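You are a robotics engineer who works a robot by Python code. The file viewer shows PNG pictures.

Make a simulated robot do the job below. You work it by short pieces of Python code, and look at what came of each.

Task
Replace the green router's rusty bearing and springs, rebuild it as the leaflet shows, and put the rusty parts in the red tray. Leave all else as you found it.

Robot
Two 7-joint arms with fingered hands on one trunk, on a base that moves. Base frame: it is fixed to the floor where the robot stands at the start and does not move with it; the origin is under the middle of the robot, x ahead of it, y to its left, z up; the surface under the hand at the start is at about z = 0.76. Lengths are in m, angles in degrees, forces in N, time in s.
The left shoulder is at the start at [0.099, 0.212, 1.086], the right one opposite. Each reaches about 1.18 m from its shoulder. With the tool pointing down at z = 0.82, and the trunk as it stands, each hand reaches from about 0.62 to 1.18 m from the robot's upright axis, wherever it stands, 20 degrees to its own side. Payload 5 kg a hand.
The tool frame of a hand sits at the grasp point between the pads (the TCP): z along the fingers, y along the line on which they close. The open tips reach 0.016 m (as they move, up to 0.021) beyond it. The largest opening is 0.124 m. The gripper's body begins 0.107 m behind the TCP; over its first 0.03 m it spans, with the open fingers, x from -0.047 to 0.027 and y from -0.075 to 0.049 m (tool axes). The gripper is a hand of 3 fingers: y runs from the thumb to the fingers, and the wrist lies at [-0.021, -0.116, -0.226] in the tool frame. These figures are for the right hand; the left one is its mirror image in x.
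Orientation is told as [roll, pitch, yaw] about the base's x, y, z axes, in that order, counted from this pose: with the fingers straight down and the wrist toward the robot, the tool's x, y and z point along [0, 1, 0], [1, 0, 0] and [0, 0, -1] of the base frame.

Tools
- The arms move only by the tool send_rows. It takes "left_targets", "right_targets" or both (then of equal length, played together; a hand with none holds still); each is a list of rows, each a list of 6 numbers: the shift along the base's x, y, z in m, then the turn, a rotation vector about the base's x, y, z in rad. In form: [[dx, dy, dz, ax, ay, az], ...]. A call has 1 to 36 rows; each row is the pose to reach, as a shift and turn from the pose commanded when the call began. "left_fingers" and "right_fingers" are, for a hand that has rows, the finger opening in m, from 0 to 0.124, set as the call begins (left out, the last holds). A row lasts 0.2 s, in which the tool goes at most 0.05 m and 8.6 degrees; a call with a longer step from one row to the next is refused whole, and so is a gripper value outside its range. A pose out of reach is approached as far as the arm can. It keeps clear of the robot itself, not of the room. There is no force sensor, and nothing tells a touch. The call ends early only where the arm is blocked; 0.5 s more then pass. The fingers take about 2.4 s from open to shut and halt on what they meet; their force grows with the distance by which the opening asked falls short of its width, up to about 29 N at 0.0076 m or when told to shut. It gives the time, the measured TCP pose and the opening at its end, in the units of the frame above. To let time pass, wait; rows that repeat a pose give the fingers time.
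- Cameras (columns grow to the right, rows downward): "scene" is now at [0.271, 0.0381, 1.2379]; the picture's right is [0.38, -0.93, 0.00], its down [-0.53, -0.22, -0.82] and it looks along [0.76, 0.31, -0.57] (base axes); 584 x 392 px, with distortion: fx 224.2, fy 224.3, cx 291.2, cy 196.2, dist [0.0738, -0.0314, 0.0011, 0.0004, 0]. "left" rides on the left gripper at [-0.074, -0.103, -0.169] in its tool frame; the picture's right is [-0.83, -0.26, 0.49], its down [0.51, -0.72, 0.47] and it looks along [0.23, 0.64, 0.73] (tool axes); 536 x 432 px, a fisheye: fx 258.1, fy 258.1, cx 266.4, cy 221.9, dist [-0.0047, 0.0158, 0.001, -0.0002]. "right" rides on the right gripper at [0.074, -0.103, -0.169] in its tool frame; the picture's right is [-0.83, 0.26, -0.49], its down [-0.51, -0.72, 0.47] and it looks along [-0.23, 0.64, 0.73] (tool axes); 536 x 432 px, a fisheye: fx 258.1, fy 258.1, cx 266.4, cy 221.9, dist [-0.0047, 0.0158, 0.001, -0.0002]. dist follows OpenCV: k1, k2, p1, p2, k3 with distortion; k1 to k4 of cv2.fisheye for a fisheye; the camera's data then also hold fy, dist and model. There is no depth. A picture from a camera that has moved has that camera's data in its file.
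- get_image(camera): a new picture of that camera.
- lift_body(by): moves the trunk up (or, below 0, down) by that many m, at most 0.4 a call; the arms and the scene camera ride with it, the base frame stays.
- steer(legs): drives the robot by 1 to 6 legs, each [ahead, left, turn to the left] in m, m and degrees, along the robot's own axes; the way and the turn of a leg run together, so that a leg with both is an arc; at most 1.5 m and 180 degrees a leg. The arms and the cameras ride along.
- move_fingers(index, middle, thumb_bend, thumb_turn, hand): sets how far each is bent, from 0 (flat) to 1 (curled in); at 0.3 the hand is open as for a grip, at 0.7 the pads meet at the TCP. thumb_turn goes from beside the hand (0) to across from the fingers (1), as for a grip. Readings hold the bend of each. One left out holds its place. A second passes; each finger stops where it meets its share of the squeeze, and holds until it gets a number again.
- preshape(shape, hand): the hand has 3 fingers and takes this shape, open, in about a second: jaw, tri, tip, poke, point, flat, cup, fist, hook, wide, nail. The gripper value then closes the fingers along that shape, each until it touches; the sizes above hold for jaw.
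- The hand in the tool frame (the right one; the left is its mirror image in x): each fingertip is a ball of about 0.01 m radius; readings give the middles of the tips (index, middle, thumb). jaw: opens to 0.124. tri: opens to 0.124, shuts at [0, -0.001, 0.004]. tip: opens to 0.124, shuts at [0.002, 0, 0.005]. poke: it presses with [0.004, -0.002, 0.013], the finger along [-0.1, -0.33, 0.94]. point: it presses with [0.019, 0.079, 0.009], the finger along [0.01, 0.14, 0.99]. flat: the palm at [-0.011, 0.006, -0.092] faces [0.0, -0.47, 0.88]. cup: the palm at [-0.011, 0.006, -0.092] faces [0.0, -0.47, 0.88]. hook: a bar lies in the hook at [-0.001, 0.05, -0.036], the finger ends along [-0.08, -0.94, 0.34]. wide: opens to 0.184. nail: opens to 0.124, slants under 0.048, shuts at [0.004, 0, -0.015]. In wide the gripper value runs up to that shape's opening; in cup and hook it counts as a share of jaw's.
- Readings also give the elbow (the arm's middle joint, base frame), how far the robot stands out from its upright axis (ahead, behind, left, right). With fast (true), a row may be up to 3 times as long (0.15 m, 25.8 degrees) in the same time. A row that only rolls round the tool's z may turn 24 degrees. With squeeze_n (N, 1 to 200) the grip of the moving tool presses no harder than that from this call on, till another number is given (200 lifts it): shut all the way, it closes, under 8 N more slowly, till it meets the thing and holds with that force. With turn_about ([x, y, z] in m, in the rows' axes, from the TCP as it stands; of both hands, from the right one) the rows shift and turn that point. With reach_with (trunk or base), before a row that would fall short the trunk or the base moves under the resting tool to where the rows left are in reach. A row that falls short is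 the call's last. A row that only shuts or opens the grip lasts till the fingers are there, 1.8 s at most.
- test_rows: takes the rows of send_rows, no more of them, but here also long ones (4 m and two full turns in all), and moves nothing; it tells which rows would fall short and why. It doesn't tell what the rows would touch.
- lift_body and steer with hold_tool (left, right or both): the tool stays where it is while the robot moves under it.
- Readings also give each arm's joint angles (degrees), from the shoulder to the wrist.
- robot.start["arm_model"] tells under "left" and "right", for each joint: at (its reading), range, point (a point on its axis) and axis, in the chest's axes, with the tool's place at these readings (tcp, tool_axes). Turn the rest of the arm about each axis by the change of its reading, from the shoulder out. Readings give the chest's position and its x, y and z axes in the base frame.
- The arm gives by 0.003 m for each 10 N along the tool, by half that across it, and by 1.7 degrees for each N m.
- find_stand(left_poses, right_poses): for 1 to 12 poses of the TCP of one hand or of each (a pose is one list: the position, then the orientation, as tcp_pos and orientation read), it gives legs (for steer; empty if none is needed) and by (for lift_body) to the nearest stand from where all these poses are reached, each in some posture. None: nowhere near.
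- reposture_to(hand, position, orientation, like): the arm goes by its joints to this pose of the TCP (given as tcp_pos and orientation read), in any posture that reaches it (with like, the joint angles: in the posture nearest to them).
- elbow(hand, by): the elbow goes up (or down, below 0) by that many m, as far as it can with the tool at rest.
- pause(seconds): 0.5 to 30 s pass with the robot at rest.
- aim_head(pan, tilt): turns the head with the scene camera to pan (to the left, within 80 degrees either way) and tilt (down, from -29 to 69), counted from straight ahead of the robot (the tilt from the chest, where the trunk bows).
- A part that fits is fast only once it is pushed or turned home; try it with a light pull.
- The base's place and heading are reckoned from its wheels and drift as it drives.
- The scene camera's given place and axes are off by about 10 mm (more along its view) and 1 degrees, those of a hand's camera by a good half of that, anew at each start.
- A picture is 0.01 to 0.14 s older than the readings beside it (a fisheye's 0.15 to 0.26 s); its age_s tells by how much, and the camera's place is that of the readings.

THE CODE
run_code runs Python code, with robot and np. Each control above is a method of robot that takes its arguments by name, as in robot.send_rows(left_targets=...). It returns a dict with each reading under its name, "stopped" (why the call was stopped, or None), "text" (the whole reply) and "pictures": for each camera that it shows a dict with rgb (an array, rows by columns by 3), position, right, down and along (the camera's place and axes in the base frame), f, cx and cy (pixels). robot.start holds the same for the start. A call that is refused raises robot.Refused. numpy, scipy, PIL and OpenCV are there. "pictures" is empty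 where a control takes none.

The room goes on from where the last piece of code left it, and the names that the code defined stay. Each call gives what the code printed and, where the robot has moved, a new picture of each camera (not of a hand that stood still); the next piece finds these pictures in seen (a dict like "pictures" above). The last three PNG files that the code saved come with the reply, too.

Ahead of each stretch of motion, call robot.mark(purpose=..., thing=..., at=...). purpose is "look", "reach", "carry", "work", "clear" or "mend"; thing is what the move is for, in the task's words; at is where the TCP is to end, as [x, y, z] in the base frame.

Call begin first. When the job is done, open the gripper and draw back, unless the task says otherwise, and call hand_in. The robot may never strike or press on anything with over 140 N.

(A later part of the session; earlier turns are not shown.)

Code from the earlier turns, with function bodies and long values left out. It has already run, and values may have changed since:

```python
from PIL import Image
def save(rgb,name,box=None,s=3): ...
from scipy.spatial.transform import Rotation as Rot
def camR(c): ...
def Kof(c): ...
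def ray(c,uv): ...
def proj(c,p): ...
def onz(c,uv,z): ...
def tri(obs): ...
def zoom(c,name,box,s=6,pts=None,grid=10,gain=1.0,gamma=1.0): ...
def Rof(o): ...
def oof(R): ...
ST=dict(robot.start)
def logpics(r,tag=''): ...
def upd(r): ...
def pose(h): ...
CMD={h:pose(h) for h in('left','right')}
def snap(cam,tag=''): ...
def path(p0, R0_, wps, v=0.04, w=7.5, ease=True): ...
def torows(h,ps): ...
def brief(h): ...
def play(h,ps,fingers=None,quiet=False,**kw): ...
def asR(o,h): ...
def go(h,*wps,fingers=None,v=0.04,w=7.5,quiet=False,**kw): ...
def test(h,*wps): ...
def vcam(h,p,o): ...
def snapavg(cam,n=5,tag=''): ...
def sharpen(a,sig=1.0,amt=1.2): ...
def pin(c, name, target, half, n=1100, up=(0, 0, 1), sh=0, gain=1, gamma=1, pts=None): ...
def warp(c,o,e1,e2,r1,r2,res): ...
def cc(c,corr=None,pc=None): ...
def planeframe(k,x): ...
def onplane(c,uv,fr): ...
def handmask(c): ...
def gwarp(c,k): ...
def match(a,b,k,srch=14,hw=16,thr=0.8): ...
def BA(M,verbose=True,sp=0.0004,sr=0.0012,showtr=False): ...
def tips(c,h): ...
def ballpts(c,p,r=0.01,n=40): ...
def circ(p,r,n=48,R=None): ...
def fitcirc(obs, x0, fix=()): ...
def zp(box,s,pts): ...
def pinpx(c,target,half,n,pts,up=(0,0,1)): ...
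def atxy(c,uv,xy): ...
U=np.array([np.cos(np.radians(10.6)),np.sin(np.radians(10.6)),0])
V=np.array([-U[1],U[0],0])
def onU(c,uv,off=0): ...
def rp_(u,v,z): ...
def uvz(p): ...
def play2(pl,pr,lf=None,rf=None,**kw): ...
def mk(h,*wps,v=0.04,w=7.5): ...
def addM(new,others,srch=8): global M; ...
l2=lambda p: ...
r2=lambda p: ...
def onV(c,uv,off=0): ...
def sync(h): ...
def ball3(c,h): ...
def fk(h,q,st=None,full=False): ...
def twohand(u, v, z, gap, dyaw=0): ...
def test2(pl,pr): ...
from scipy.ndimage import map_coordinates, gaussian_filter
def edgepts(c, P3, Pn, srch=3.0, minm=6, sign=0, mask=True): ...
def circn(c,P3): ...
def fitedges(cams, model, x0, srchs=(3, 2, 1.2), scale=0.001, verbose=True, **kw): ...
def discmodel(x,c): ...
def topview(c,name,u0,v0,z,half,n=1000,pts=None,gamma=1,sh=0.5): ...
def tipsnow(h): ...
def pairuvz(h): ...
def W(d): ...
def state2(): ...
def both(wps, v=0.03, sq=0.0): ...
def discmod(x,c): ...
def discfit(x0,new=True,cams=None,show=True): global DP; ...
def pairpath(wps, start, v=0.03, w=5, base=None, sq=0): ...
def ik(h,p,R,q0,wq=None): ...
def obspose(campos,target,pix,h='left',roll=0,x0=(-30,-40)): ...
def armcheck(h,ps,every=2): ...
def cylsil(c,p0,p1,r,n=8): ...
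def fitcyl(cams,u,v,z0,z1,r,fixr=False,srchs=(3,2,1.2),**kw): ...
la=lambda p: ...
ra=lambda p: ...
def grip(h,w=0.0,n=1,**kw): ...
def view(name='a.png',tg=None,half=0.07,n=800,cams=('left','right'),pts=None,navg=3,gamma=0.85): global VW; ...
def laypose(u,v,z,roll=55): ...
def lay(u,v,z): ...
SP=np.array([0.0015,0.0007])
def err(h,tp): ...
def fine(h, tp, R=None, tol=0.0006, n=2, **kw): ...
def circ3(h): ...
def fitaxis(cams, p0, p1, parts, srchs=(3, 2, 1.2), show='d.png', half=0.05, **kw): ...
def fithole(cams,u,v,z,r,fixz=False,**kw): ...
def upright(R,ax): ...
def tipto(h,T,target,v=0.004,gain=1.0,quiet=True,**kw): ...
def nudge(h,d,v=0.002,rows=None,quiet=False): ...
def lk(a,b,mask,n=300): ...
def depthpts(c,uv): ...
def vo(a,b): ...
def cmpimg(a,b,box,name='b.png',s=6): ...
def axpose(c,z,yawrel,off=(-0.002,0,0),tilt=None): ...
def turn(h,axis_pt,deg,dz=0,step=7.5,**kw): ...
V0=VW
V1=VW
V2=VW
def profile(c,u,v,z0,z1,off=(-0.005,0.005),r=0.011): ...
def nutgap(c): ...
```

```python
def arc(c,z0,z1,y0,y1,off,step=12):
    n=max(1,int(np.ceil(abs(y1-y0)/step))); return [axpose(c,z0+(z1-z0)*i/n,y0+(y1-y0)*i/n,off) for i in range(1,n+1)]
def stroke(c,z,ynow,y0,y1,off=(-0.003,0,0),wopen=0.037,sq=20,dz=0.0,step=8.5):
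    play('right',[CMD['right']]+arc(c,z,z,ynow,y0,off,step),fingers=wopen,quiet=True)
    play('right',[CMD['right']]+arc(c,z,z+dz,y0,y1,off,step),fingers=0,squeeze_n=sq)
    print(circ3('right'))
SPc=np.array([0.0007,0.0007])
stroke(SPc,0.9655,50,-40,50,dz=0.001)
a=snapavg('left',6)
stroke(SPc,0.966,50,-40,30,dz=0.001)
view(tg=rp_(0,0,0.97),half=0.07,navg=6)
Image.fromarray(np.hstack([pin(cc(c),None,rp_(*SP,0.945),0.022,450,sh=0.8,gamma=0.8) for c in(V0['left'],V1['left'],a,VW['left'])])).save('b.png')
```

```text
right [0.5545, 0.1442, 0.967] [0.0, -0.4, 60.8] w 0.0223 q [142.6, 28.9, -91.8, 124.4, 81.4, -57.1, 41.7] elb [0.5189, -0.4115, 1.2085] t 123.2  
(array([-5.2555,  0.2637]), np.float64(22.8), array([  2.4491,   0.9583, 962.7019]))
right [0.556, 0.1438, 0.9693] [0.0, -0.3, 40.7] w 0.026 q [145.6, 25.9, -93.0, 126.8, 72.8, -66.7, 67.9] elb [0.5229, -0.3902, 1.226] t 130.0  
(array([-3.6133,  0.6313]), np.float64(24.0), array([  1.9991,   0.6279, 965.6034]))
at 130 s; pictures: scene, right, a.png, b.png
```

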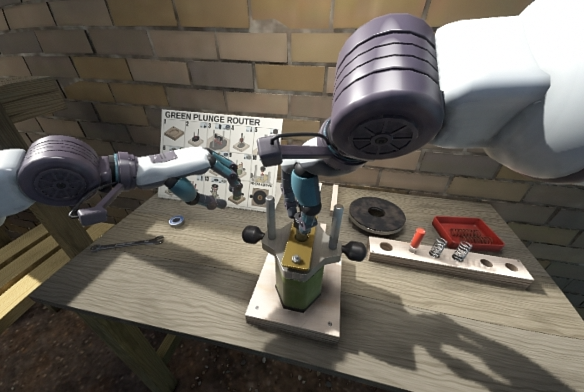

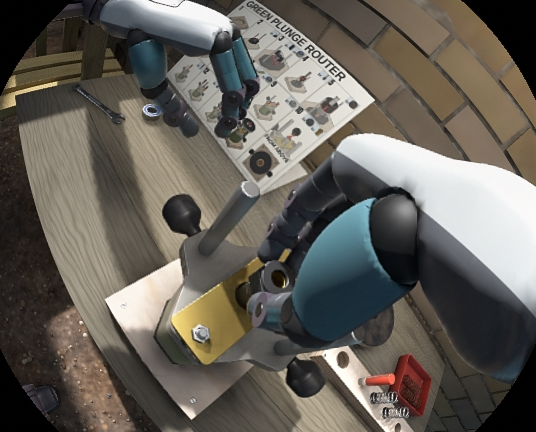

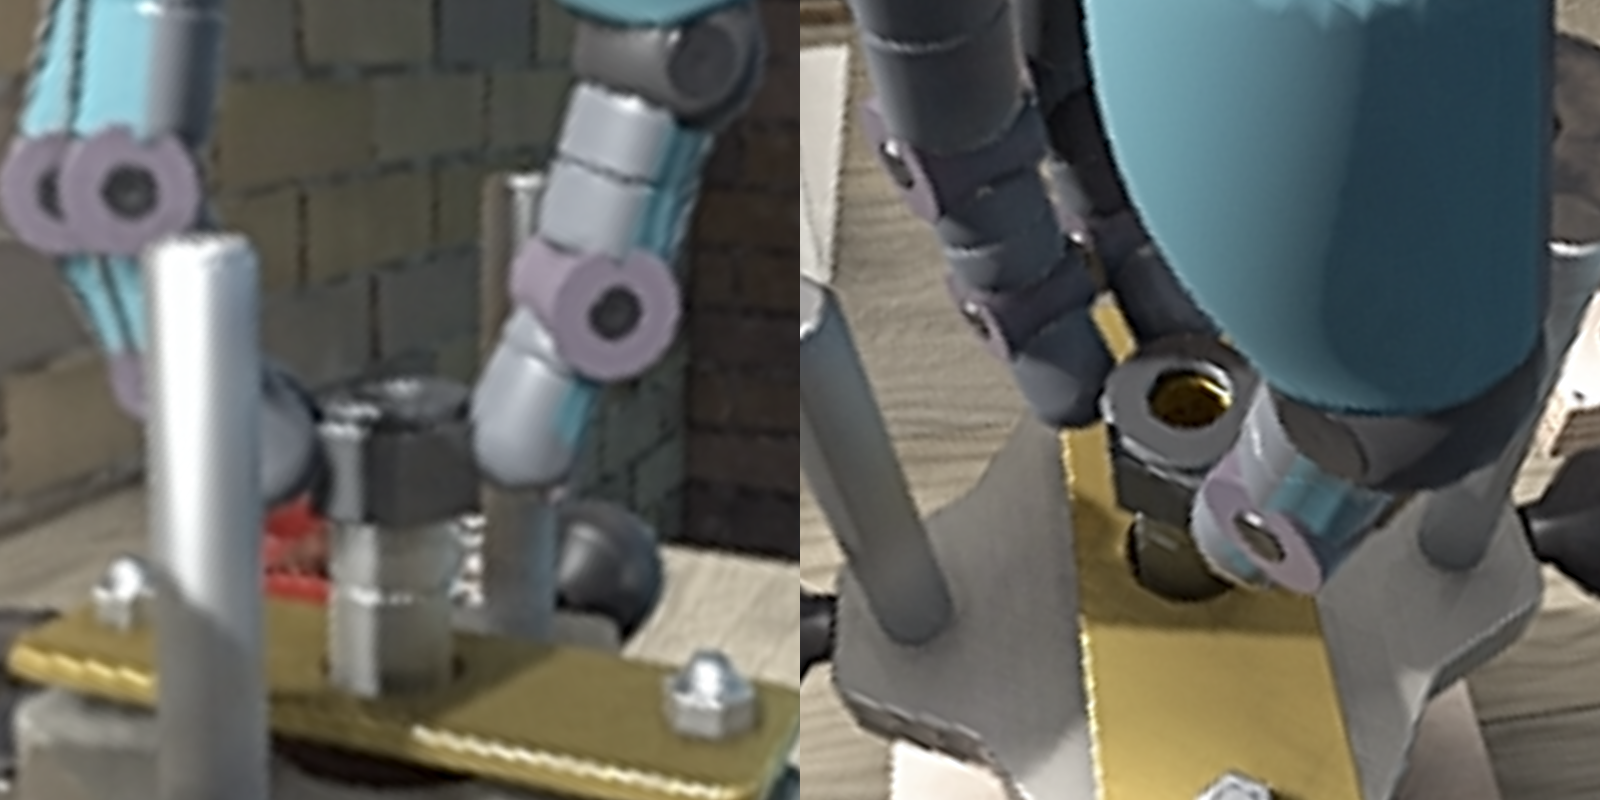

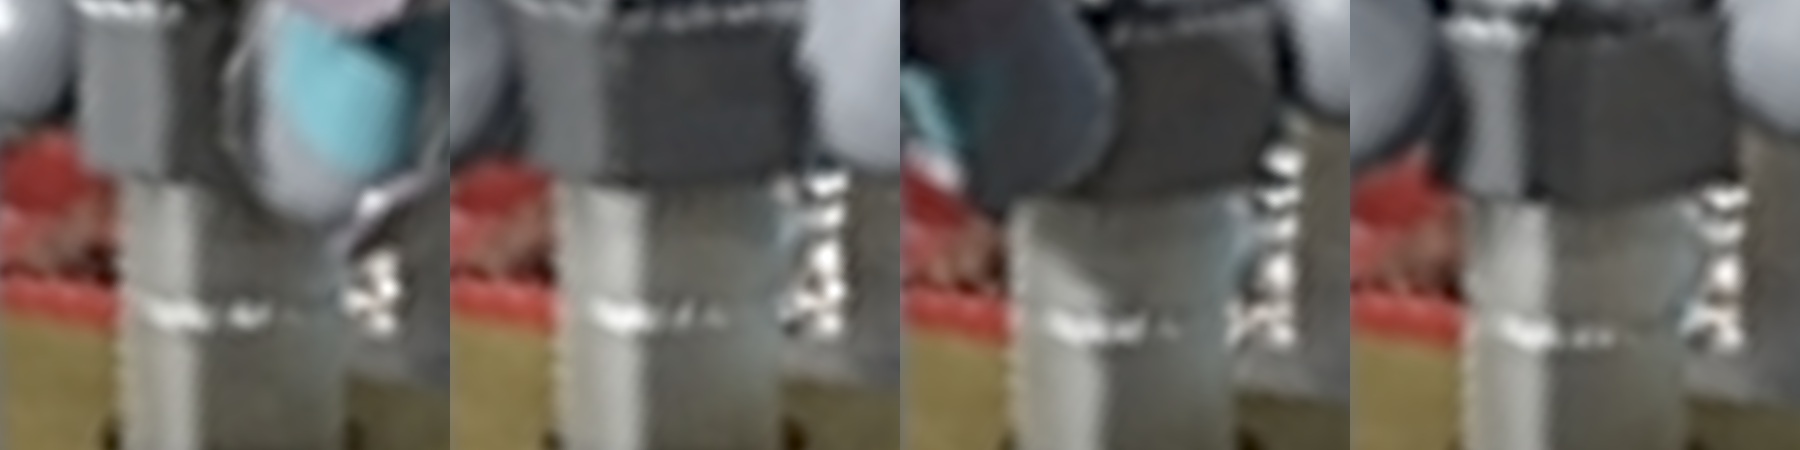

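```python
robot.mark(purpose='reach',thing='spindle',at=rp_(0,0,0.932).tolist())
upd(robot.preshape(shape='tip',hand='left')); print(ST['left_fingertips'],ST['left_bend'],ST['left_gripper_width'])
A={k:snapavg(k,3) for k in('right','scene','left')}
pl_=pose('left')[0]
Image.fromarray(np.hstack([pin(cc(A[k]),None,pl_-0.05*pose('left')[1][:,2],0.12,800,sh=0.6,gamma=0.8,pts=ball3(A[k],'left')) for k in('right','scene')])).save('a.png')
```

```text
[[-0.0019, 0.0696, 0.003], [0.0132, -0.0046, -0.0516], [0.0002, -0.0705, 0.0029]] [0.32, 0.91, 0.34, 0.98] 0.1101
at 135 s; pictures: scene, left, a.png
```

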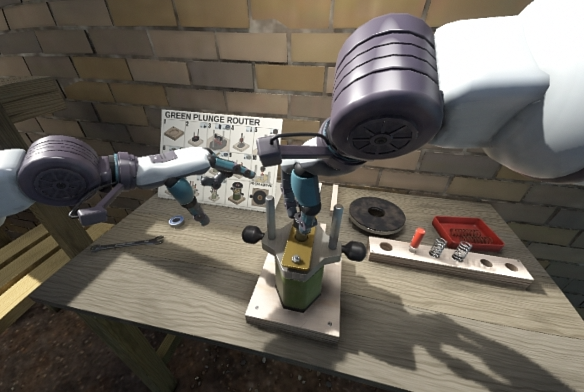

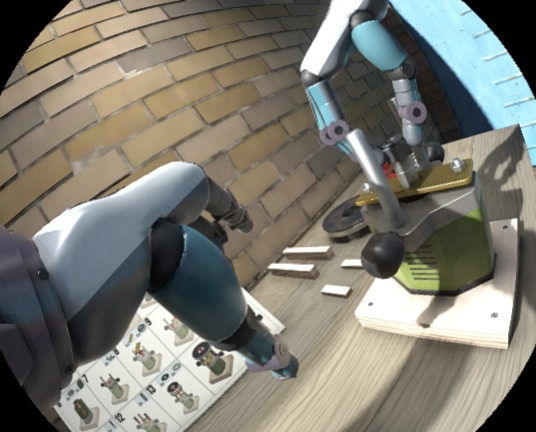

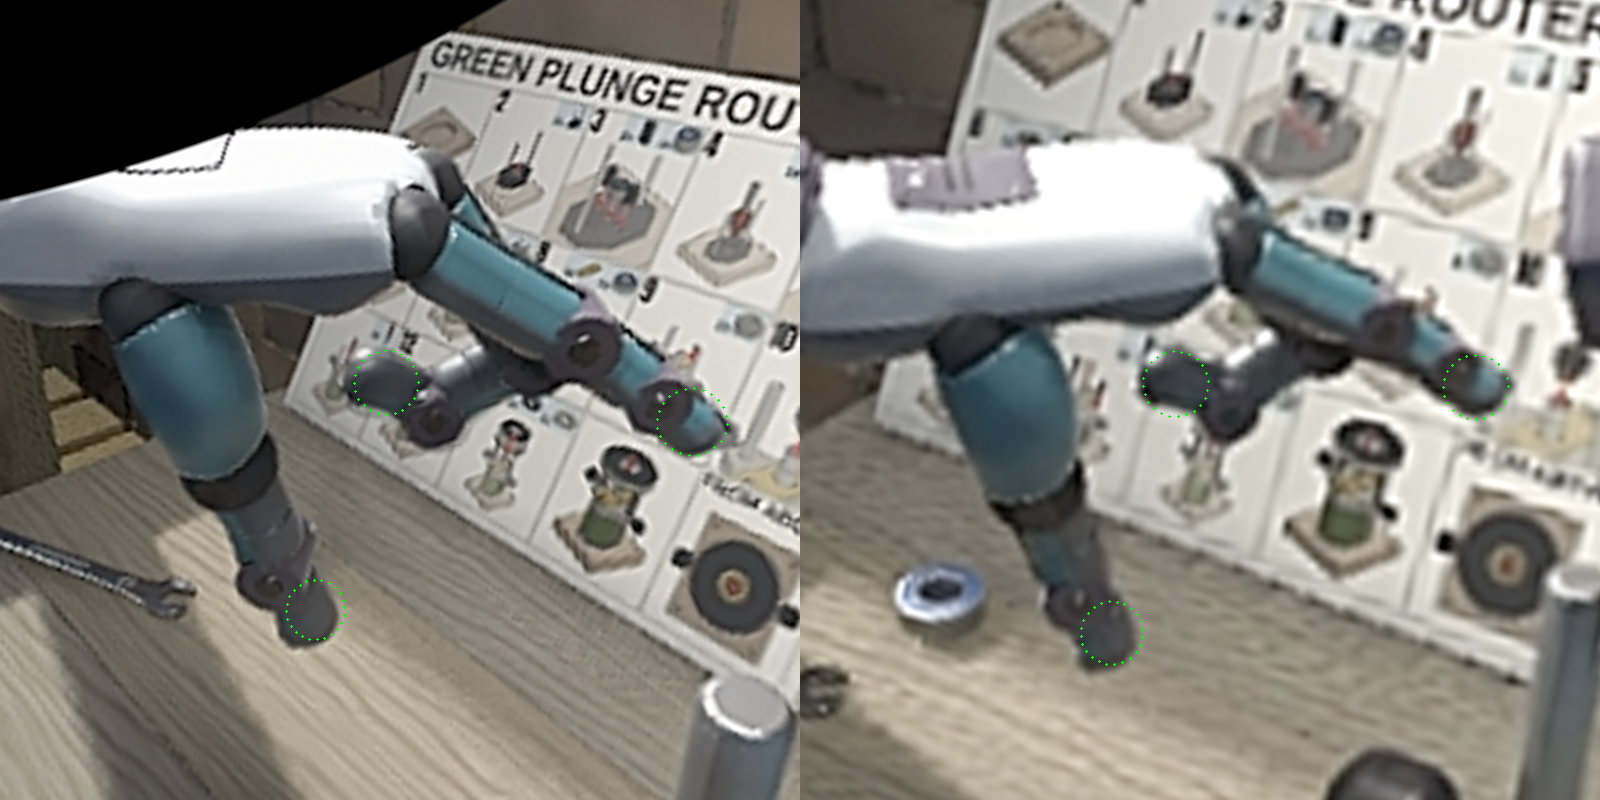

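```python
upd(robot.move_fingers(index=0.52,middle=0.08,thumb_bend=0.52,thumb_turn=0.97,hand='left')); print(ST['left_fingertips'],ST['left_bend'])
def holdpose(back=0.0,z=0.9335,al=25,rl=6,yw=4,c=SP,off=(-0.004,0,0.004)):
    R=np.array([[0,0,-1.],U,-V]).T    # x down, y ahead, z to the right
    R=Rot.from_euler('z',-yw,degrees=True).as_matrix()@Rot.from_rotvec(U*np.radians(al)).as_matrix()@R@Rot.from_euler('z',-rl,degrees=True).as_matrix()
    hz=R[:,2].copy(); hz[2]=0; hz/=np.linalg.norm(hz)
    return rp_(c[0],c[1],z)-R@np.array(off)-back*R[:,2],R
p,R=holdpose(); print(R,uvz(p),oof(R))
for n,q in dict(index=(-0.008,0.021,0.005),thumb=(0,-0.021,0.004),mid=(0.015,0.115,-0.01),midPIP=(0.016,0.08,-0.06),palm_low=(0.047,0,-0.11),palm_low2=(0.037,0.03,-0.095),cam=(-0.074,-0.103,-0.169),wrist=(0.021,-0.116,-0.226)).items(): print(n,uvz(p+R@np.array(q)))
pl=mk('left',holdpose(0.13),holdpose(0.09),holdpose(0.0),v=0.02)
pr=[CMD['right']]+arc(SPc,0.968,0.9695,30,-15,(-0.003,0,0),8)
test2(pl,pr); armcheck('left',pl,4)
```

```text
[[-0.0092, 0.0426, 0.0059], [0.014, 0.0095, -0.0263], [-0.0053, -0.04, 0.0042]] [0.48, 0.78, 0.51, 0.99]
[[-0.1521  0.9829  0.1042]
 [ 0.4055  0.1582 -0.9003]
 [-0.9013 -0.0947 -0.4226]] [0.0015 0.006  0.9316] [-64.8792   5.4361   9.1433]
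index [ 0.0226 -0.0024  0.9347]
thumb [-0.0197  0.0029  0.9319]
mid [0.1154 0.0186 0.9114]
midPIP [0.0837 0.0651 0.9349]
palm_low [0.0049 0.1255 0.9357]
palm_low2 [0.0345 0.1069 0.9355]
cam [-0.0848  0.1299  1.0795]
wrist [-0.1013  0.2222  1.0192]
18 left hand would fall short: row 17, 18 (row 17: joint 4 at its end (1 is at the shoulder); short by 0.019 m and 0.0 degrees; the last pose is in reach with the trunk moved by 0.05 m; with reach_with the robot looks for a place from which the rows are in reach)
left fingertips at the last pose, as now bent (base frame): [[0.6, 0.146, 0.932], [0.561, 0.179, 0.929], [0.519, 0.136, 0.937]]
right fingertips at the last pose, as now bent (base frame): [[0.58, 0.152, 0.965], [0.578, 0.128, 0.965], [0.535, 0.147, 0.967]]
[ 137.  103. -102.  137.   84.  -21.    7.] 0.0 elb [-0.42  0.63  1.06] wr [-0.08  0.35  1.07] tcp [0.06 0.18 0.95]
[ 138.  103. -101.  137.   93.  -25.   30.] 0.0 elb [-0.42  0.63  1.06] wr [-0.08  0.35  1.08] tcp [0.04 0.16 0.96]
[ 137.  103. -100.  138.  101.  -26.   52.] 0.0 elb [-0.42  0.63  1.06] wr [-0.09  0.34  1.08] tcp [0.02 0.13 0.98]
[ 134.   99. -102.  142.   87.  -22.   78.] 0.0 elb [-0.39  0.63  1.07] wr [-0.1   0.3   1.05] tcp [0.01 0.08 0.97]
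[ 136.   89. -111.  144.   47.  -20.  116.] 3.8 elb [-0.31  0.62  1.08] wr [-0.1   0.23  1.02] tcp [0.   0.01 0.93]
[ 139.   88. -115.  144.   43.  -20.  120.] 4.8 elb [-0.3   0.61  1.08] wr [-0.1   0.22  1.02] tcp [0.   0.01 0.93]
at 138 s; pictures: scene, left
```

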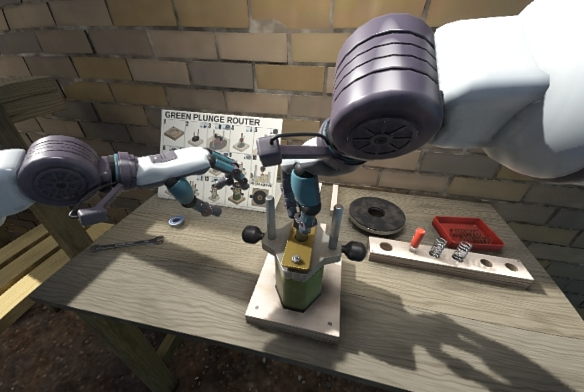

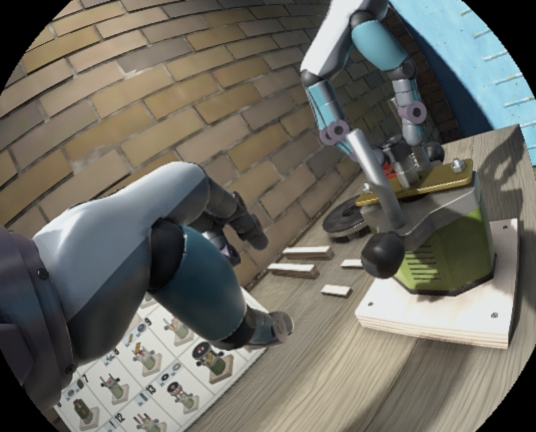

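```python
play('right',[CMD['right']]+arc(SPc,0.968,0.9695,30,-5,(-0.003,0,0),8.5),fingers=0.037)
pre={h:pose(h) for h in CMD}
r=upd(robot.lift_body(by=0.06,hold_tool='both')); print(r['stopped'],ST['chest position'],ST['chest axes']); brief('left'); brief('right')
print([(pose(h)[0]-pre[h][0])*1000 for h in CMD],ST['left_fingertips'],ST['left_bend'])
if ST['left_bend'][1]>0.2:
    upd(robot.move_fingers(middle=0.08,hand='left')); print(ST['left_fingertips'],ST['left_bend'])
pl=mk('left',holdpose(0.13,yw=7),holdpose(0.09,yw=7),holdpose(0.0,yw=7),v=0.02)
test2(pl,[CMD['right']])
```

```text
right [0.5583, 0.1453, 0.9705] [0.2, -0.2, 5.8] w 0.0386 q [149.8, 17.0, -94.8, 125.7, 73.2, -87.0, 104.7] elb [0.5299, -0.3161, 1.2639] t 141.4  
None [0.0712, 0.0008, 1.1575] [[0.8369, 0.0, -0.5473], [0.0, 1.0, -0.0001], [0.5473, 0.0, 0.8369]]
left [0.5907, 0.3315, 0.9429] [0.0, -33.8, -32.5] w 0.0619 q [134.6, 101.0, -112.4, 134.6, 72.0, -12.9, 9.0] elb [0.0334, 0.6869, 1.1197] t 143.1  
right [0.5586, 0.1455, 0.9704] [0.1, -0.1, 5.8] w 0.0386 q [143.5, 15.9, -100.7, 125.9, 66.8, -84.0, 107.5] elb [0.5296, -0.3102, 1.3028] t 143.1  
[array([ 0.1,  0.1, -0.3]), array([ 0.3,  0.2, -0.1])] [[-0.0089, 0.0368, 0.0047], [0.0153, 0.1165, -0.0118], [-0.0053, -0.04, 0.0042]] [0.52, 0.08, 0.57, 0.97]
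18 every row is in reach
left fingertips at the last pose, as now bent (base frame): [[0.596, 0.144, 0.934], [0.671, 0.177, 0.912], [0.519, 0.138, 0.938]]
right fingertips at the last pose, as now bent (base frame): [[0.585, 0.157, 0.965], [0.587, 0.133, 0.965], [0.528, 0.142, 0.967]]
at 143 s; pictures: scene, right, left
```

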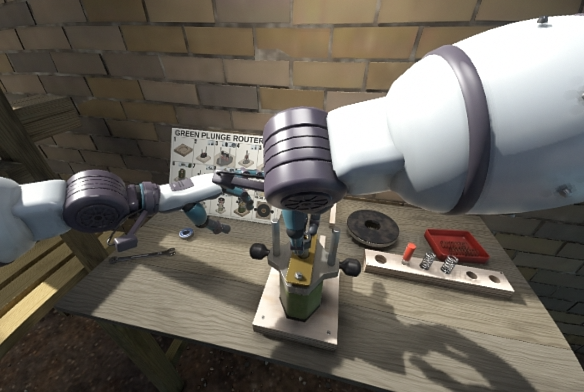

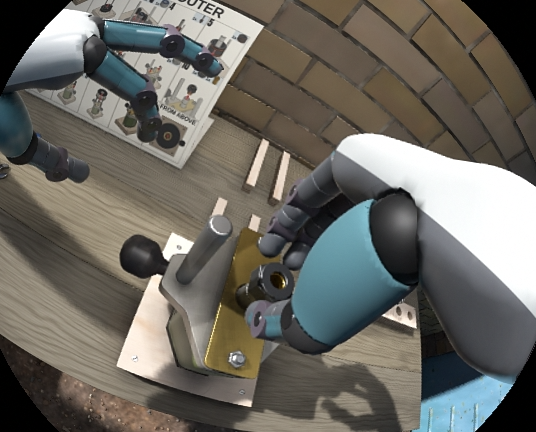

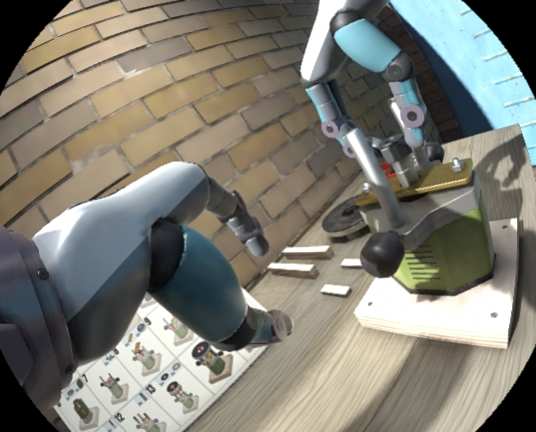

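```python
HP=lambda back,z=0.933: holdpose(back,z=z,yw=6,rl=4,off=(-0.006,0,0.0045),c=(0.0018,0.0007))
upd(robot.move_fingers(index=0.58,thumb_bend=0.58,hand='left'))
robot.mark(purpose='reach',thing='spindle',at=HP(0)[0].tolist())
go('left',HP(0.13),HP(0.09),HP(0.05),v=0.025); print(ST['left_fingertips'],ST['left_bend'],err('left',HP(0.05)[0])*1000)
view(tg=rp_(0,0.04,0.95),half=0.09,cams=('left','right','scene'),n=620,pts=np.vstack([tipsnow('left'),rp_(*SP,0.933)]));
```

```text
left [0.5543, 0.1946, 0.9513] [-65.1, 3.8, 6.5] w 0.0466 q [125.3, 91.8, -110.0, 138.5, 60.4, -10.7, 94.2] elb [0.1066, 0.6885, 1.1316] t 147.4  
[[-0.0096, 0.0283, 0.0052], [0.0153, 0.1165, -0.0118], [-0.0047, -0.0317, 0.0042]] [0.57, 0.08, 0.52, 0.98] [0.4866 1.2909 0.6919]
at 147 s; pictures: scene, left, a.png
```

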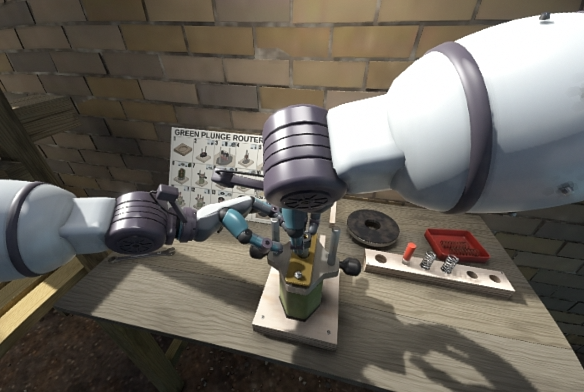

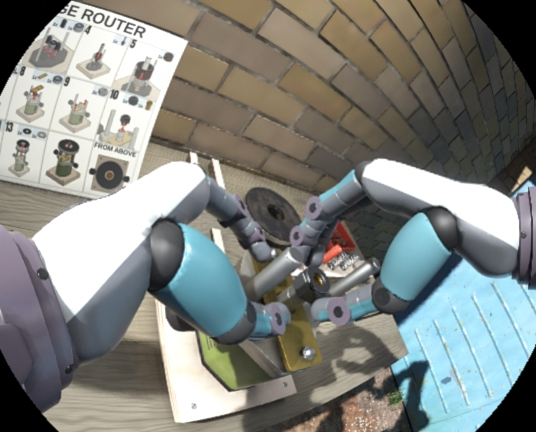

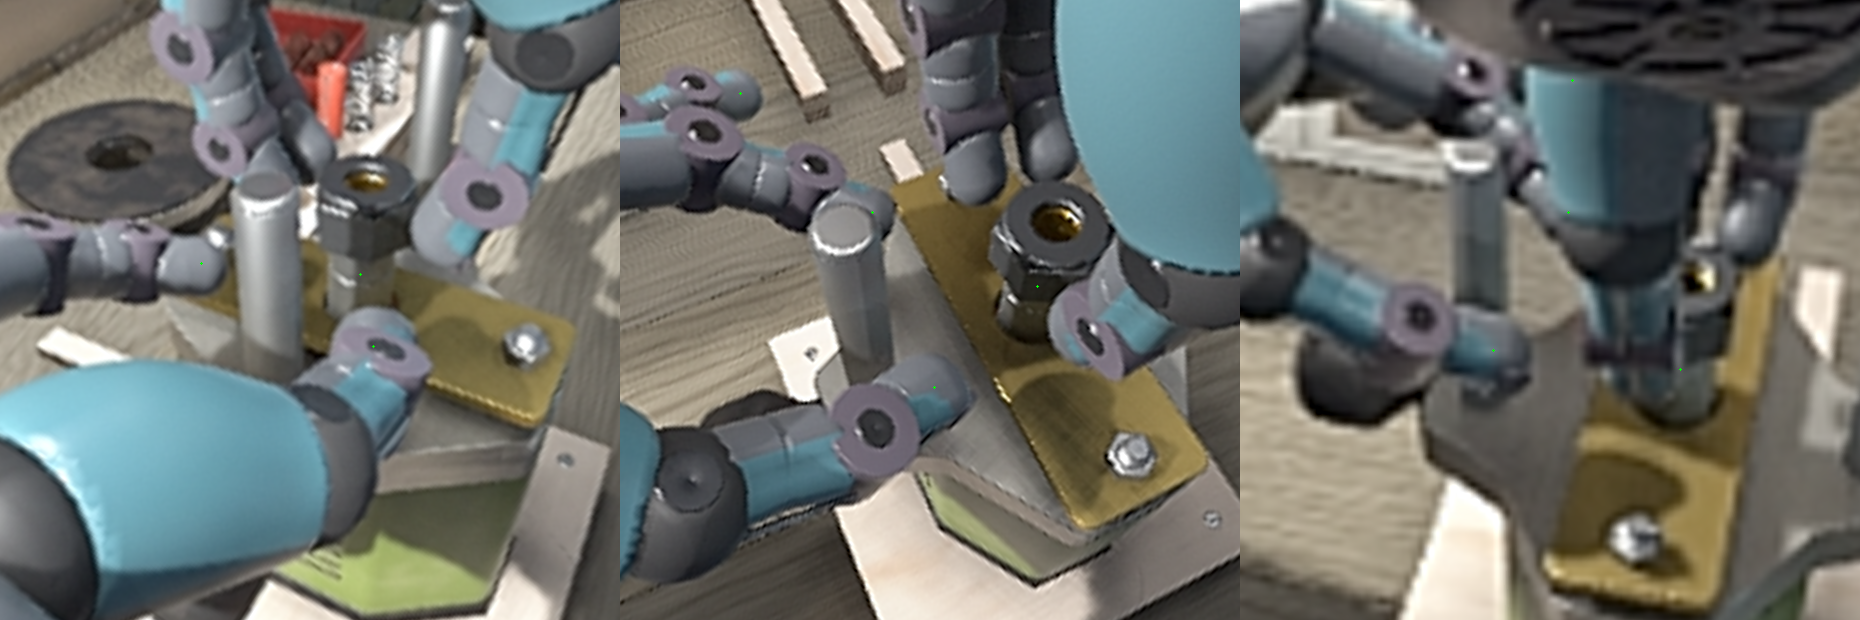

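```python
go('left',HP(0.028,0.926),HP(0.0,0.932),v=0.012); print(err('left',HP(0,0.932)[0])*1000,[uvz(t) for t in tipsnow('left')])
view(tg=rp_(0,0.01,0.945),half=0.06,cams=('left','right','scene'),n=620,pts=np.vstack([tipsnow('left'),rp_(*SP,0.933)]));
```

```text
left [0.5587, 0.1489, 0.9269] [-65.0, 3.7, 6.5] w 0.0466 q [119.3, 85.3, -108.2, 139.7, 20.6, -13.8, 133.0] elb [0.1599, 0.6859, 1.1303] t 149.1  
[ 1.1417  0.6285 -1.5772] [array([ 0.0312, -0.0029,  0.9316]), array([0.1198, 0.0168, 0.9105]), array([-0.0286,  0.0044,  0.9314])]
at 149 s; pictures: scene, left, a.png
```

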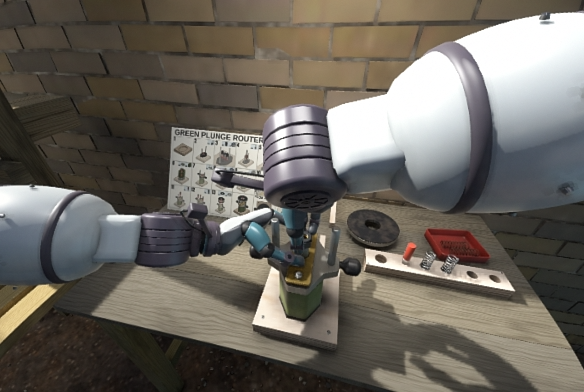

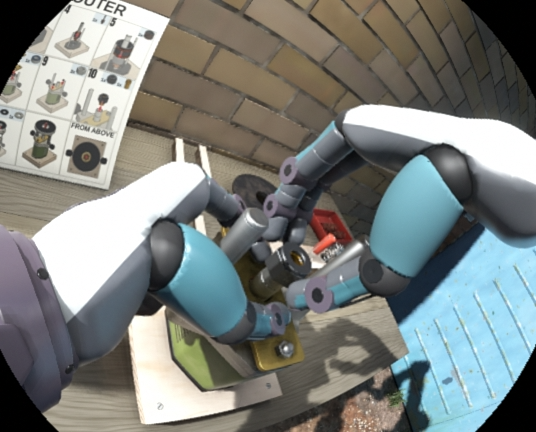

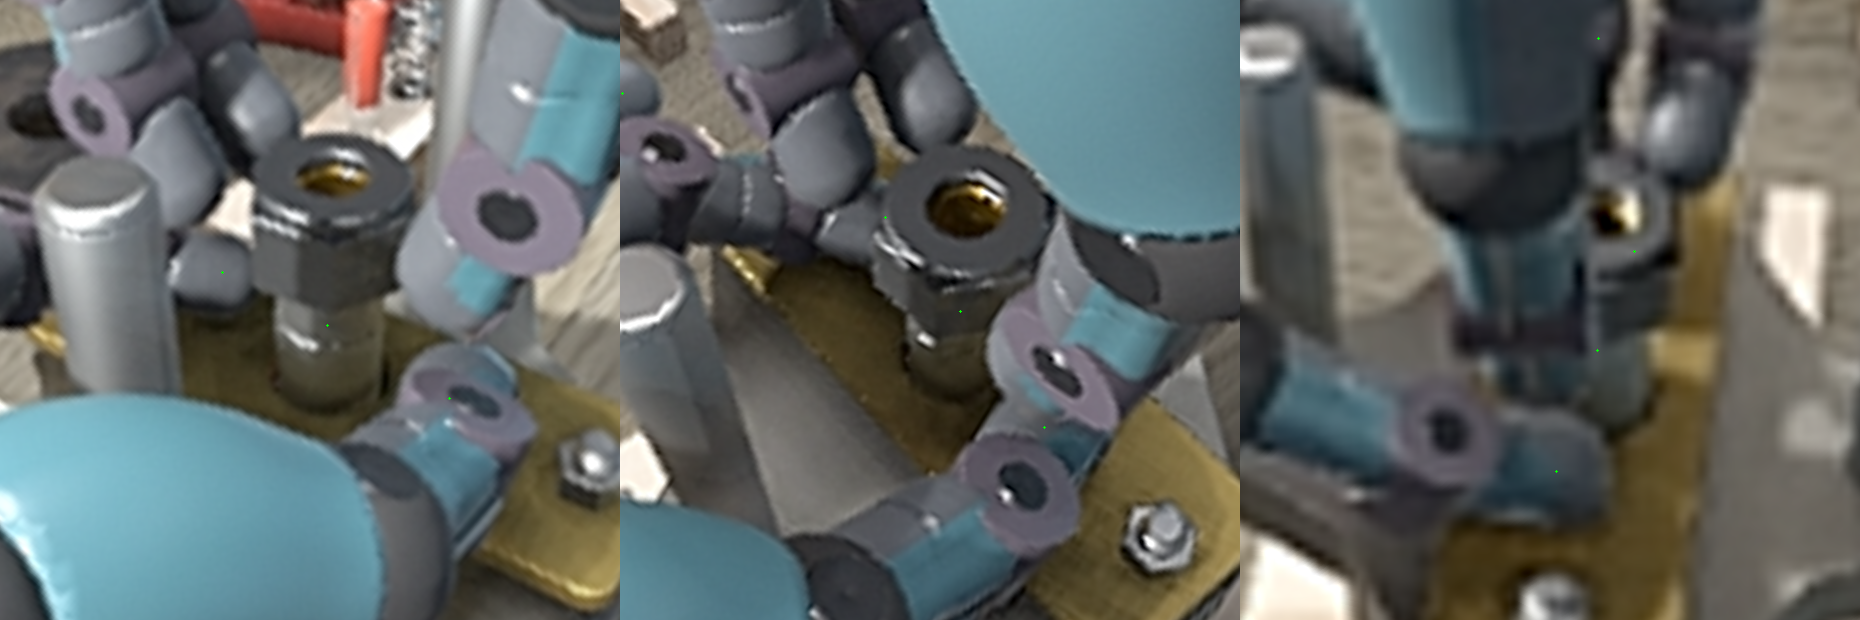

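```python
robot.mark(purpose='work',thing='collet nut',at=axpose(SPc,0.9695,50)[0].tolist())
upd(robot.move_fingers(index=0.8,thumb_bend=0.8,hand='left')); brief('left'); print(ST['left_fingertips'],[uvz(t) for t in tipsnow('left')])
W0=view('b.png',tg=rp_(0,0.0,0.95),half=0.045,cams=('left','right'),n=620)
play('right',[CMD['right']]+arc(SPc,0.9685,0.9695,-5,50,(-0.003,0,0),7),fingers=0,squeeze_n=25); print(circ3('right'),ST['left_fingertips'])
view(tg=rp_(0,0.0,0.95),half=0.045,cams=('left','right'),n=620);
```

```text
left [0.5559, 0.1483, 0.9284] [-65.1, 4.0, 6.3] w 0.021 q [119.6, 85.3, -108.4, 139.7, 21.5, -13.7, 132.3] elb [0.1625, 0.6859, 1.1274] t 150.1  
[[-0.0101, 0.0188, 0.0033], [0.0153, 0.1165, -0.0118], [-0.005, -0.0163, 0.0038]] [array([ 0.0191, -0.0008,  0.9348]), array([0.1169, 0.0163, 0.9114]), array([-0.0161,  0.0035,  0.9325])]
right [0.5545, 0.144, 0.969] [-0.1, -0.3, 60.7] w 0.0195 q [140.8, 28.0, -100.4, 124.3, 76.0, -50.4, 44.6] elb [0.5095, -0.4034, 1.2662] t 153.3  
(array([-6.7731, -0.0865]), np.float64(21.3), array([  3.3448,  -0.4999, 965.2448])) [[-0.0103, 0.0172, 0.0019], [0.0153, 0.1165, -0.0118], [-0.0047, -0.0149, 0.0043]]
at 153 s; pictures: scene, right, left, b.png, a.png
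```

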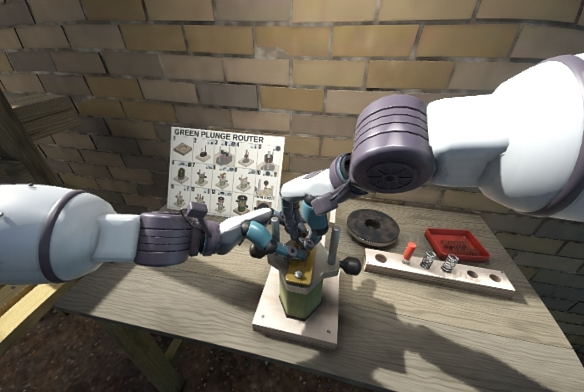

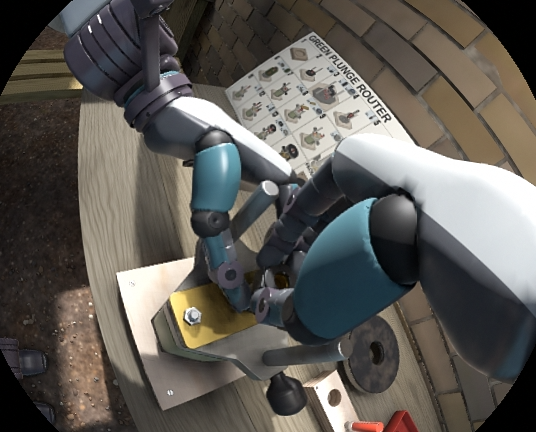

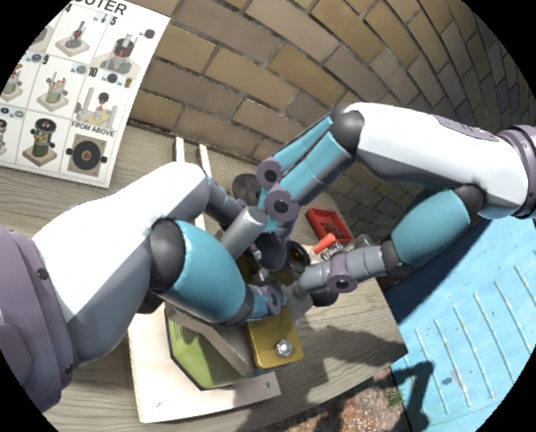

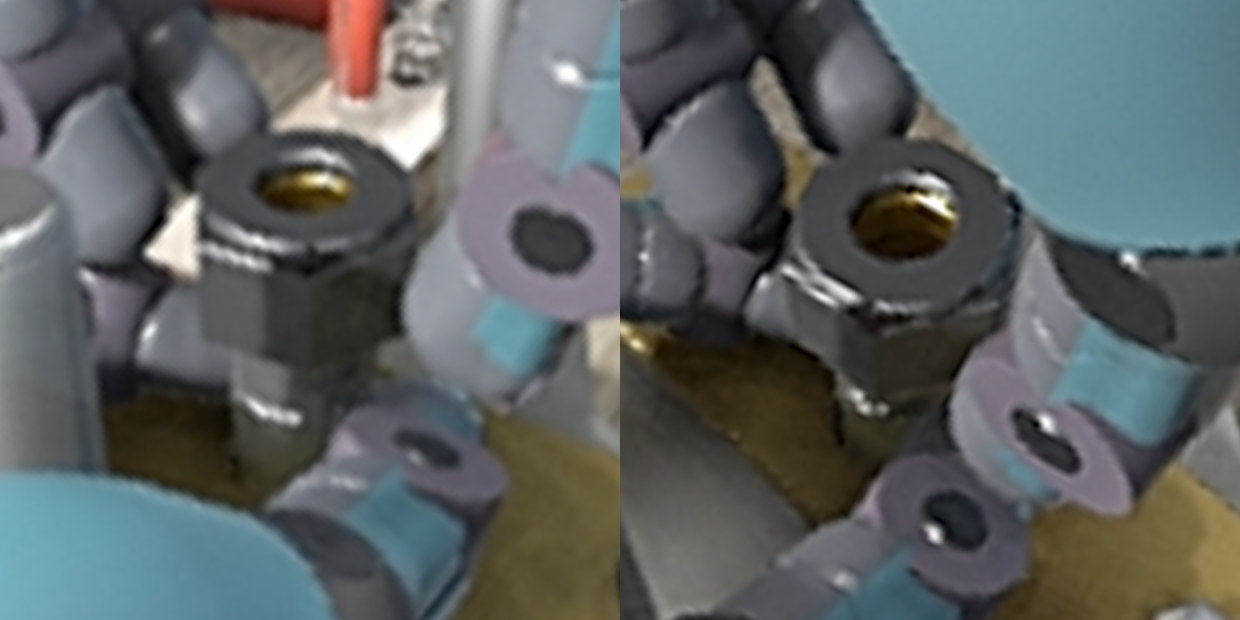

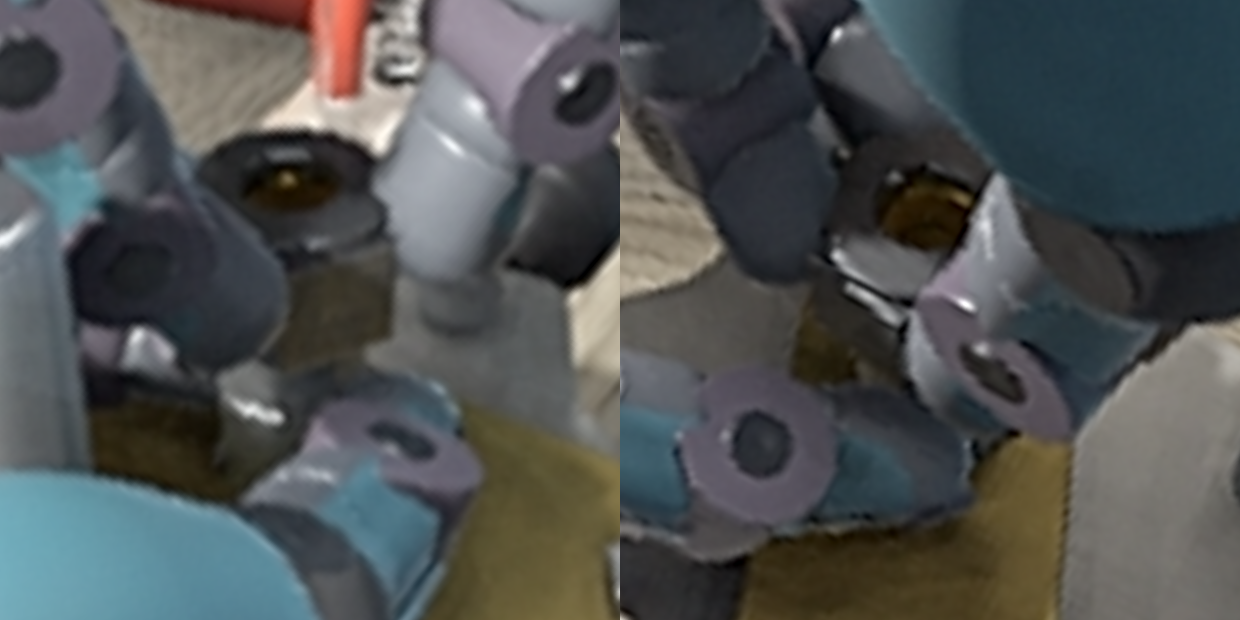

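```python
play('right',[CMD['right']]+arc(SPc,0.9695,0.9685,50,-5,(-0.003,0,0),8.5),fingers=0.037)
print(ST['left_fingertips'],ST['left_tcp_pos'])
W1=view(tg=rp_(0,0.0,0.95),half=0.045,cams=('left','right'),n=620,navg=5)
cmpimg(W0['left'],W1['left'],(230,225,330,335),s=8); cmpimg(W0['right'],W1['right'],(215,235,315,345),'c.png',s=8)
```

```text
right [0.5584, 0.1444, 0.9691] [0.4, -0.3, 5.6] w 0.0364 q [143.9, 16.1, -100.5, 126.0, 67.0, -84.0, 107.7] elb [0.531, -0.3078, 1.3002] t 156.5  
[[-0.0103, 0.0172, 0.0019], [0.0153, 0.1165, -0.0118], [-0.0047, -0.0149, 0.0043]] [0.557, 0.148, 0.9276]
at 157 s; pictures: scene, right, a.png, b.png, c.png
```

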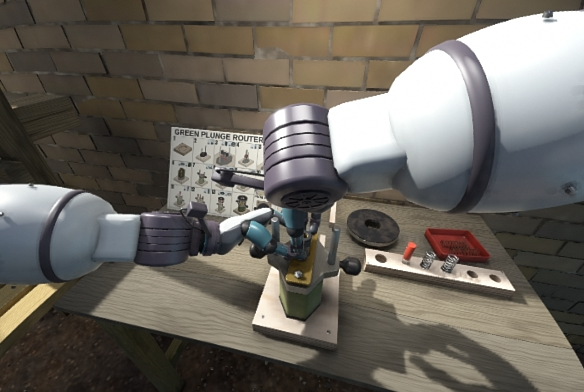

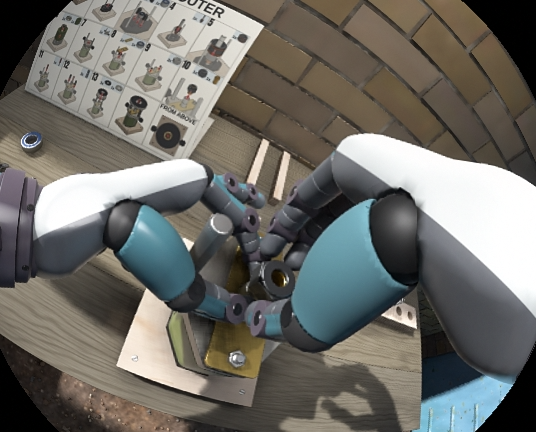

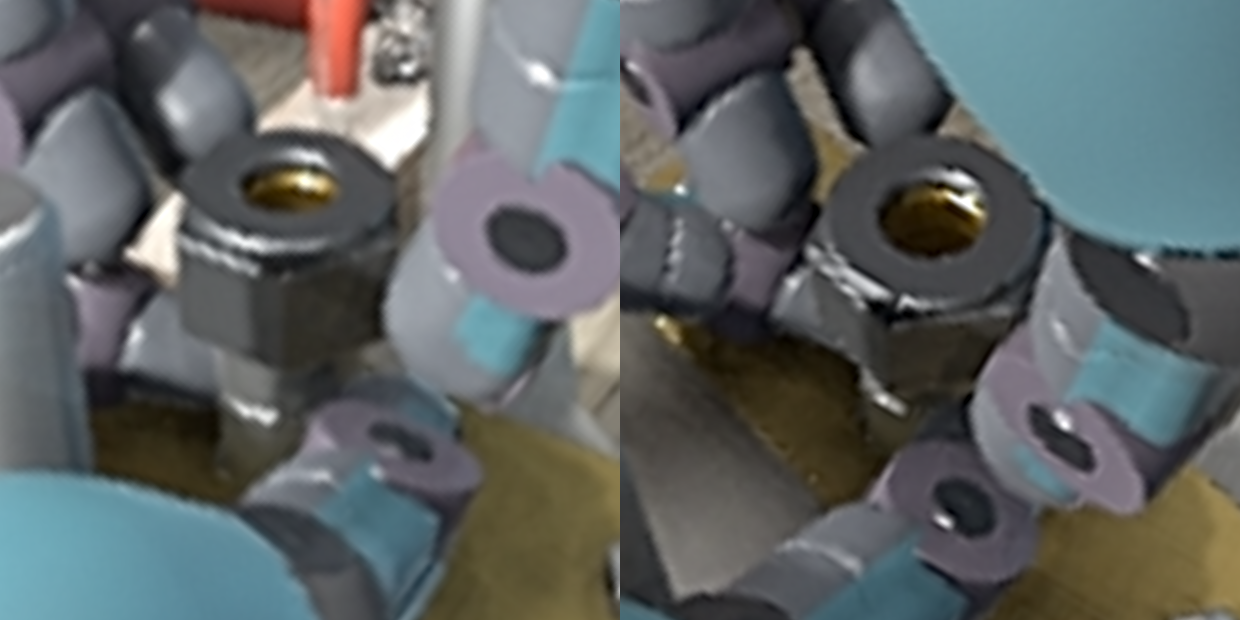

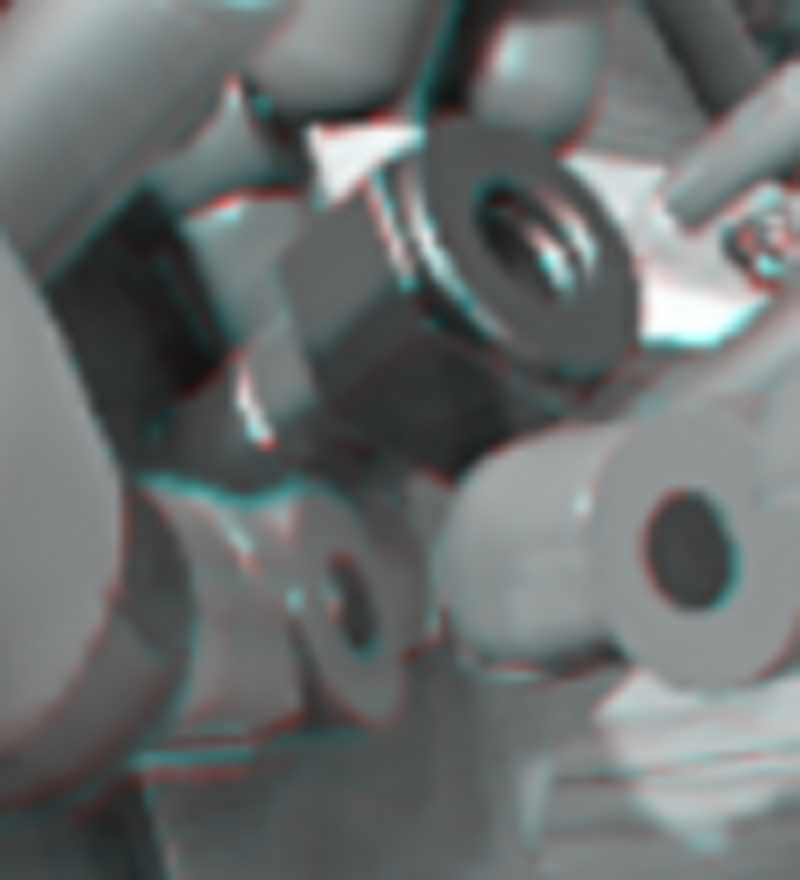

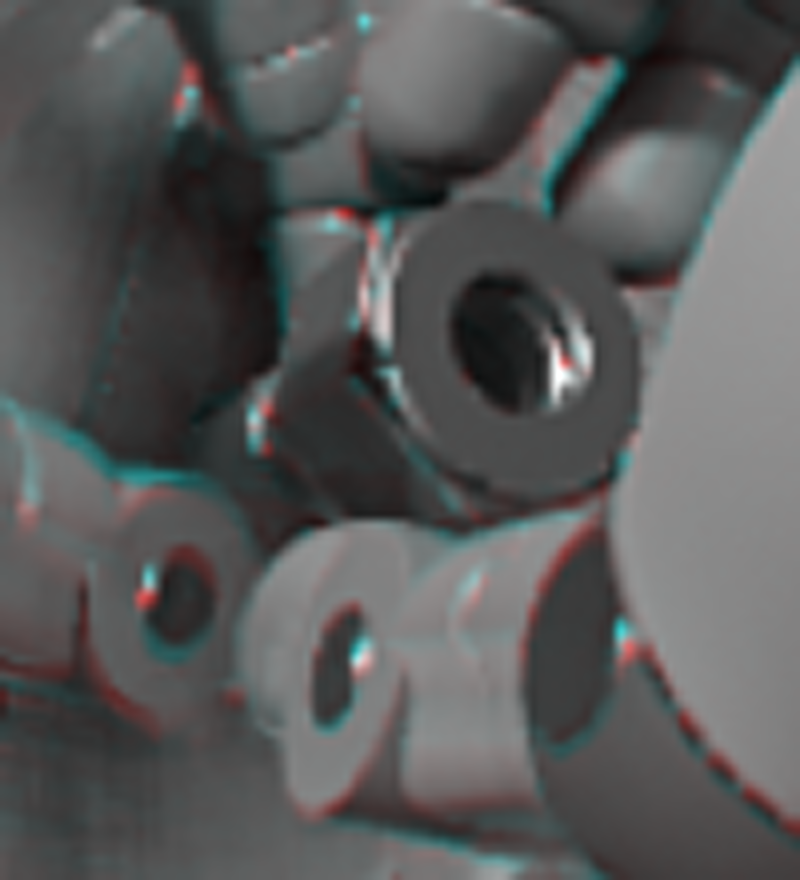

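```python
OFFC=(-0.002,0,0); SPc=np.array([0.001,0.0007]); ZC=0.968
play('right',arc(SPc,ZC,ZC,-5,23,OFFC,8.5),quiet=True)
play('right',[CMD['right']]+arc(SPc,ZC,ZC+0.0005,23,53,OFFC,8),fingers=0,squeeze_n=25); print(circ3('right'),ST['left_fingertips'])
for i in range(2):
    stroke(SPc,ZC,53,-7,53,OFFC,sq=25,dz=0.001,step=10 if False else 8.5); print(ST['left_fingertips'])
play('right',[CMD['right']]+arc(SPc,ZC+0.001,ZC,53,-7,OFFC,8.5),fingers=0.037)
W2=view(tg=rp_(0,0.0,0.95),half=0.045,cams=('left','right'),n=620,navg=5)
cmpimg(W0['left'],W2['left'],(230,225,330,335),s=8)
```

```text
right [0.5576, 0.1443, 0.9693] [-0.3, -0.1, 63.9] w 0.024 q [140.1, 28.2, -100.8, 123.4, 77.8, -48.6, 39.4] elb [0.5056, -0.407, 1.2654] t 159.8  
(array([-1.7537,  1.3681]), np.float64(23.4), array([  3.5343,   3.6665, 965.145 ])) [[-0.0103, 0.0172, 0.0019], [0.0153, 0.1165, -0.0118], [-0.0047, -0.0149, 0.0043]]
right [0.556, 0.1425, 0.9827] [0.0, -0.4, 64.0] w 0.0166 q [141.1, 28.4, -100.5, 123.0, 80.0, -48.3, 38.2] elb [0.5087, -0.4065, 1.2731] t 166.0  
(array([-4.8626,  3.6109]), np.float64(16.9), array([  5.454 ,   2.1661, 979.7586]))
[[-0.0097, 0.0153, 0.0022], [0.0153, 0.1165, -0.0118], [-0.007, -0.0139, 0.0038]]
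right [0.5573, 0.1433, 0.9699] [0.0, -0.2, 64.0] w 0.0209 q [141.1, 28.2, -101.6, 123.2, 79.0, -47.8, 39.0] elb [0.5061, -0.4064, 1.2692] t 172.2  
(array([-2.1715,  0.8633]), np.float64(23.1), array([  3.0761,   2.1064, 965.9697]))
[[-0.0097, 0.0153, 0.0022], [0.0153, 0.1165, -0.0118], [-0.0084, -0.0138, 0.0034]]
right [0.5571, 0.1443, 0.9697] [0.1, -0.2, 4.0] w 0.0388 q [144.9, 15.3, -101.9, 125.8, 67.5, -83.9, 109.8] elb [0.5275, -0.3023, 1.314] t 175.4
at 175 s; pictures: scene, a.png, b.png
```

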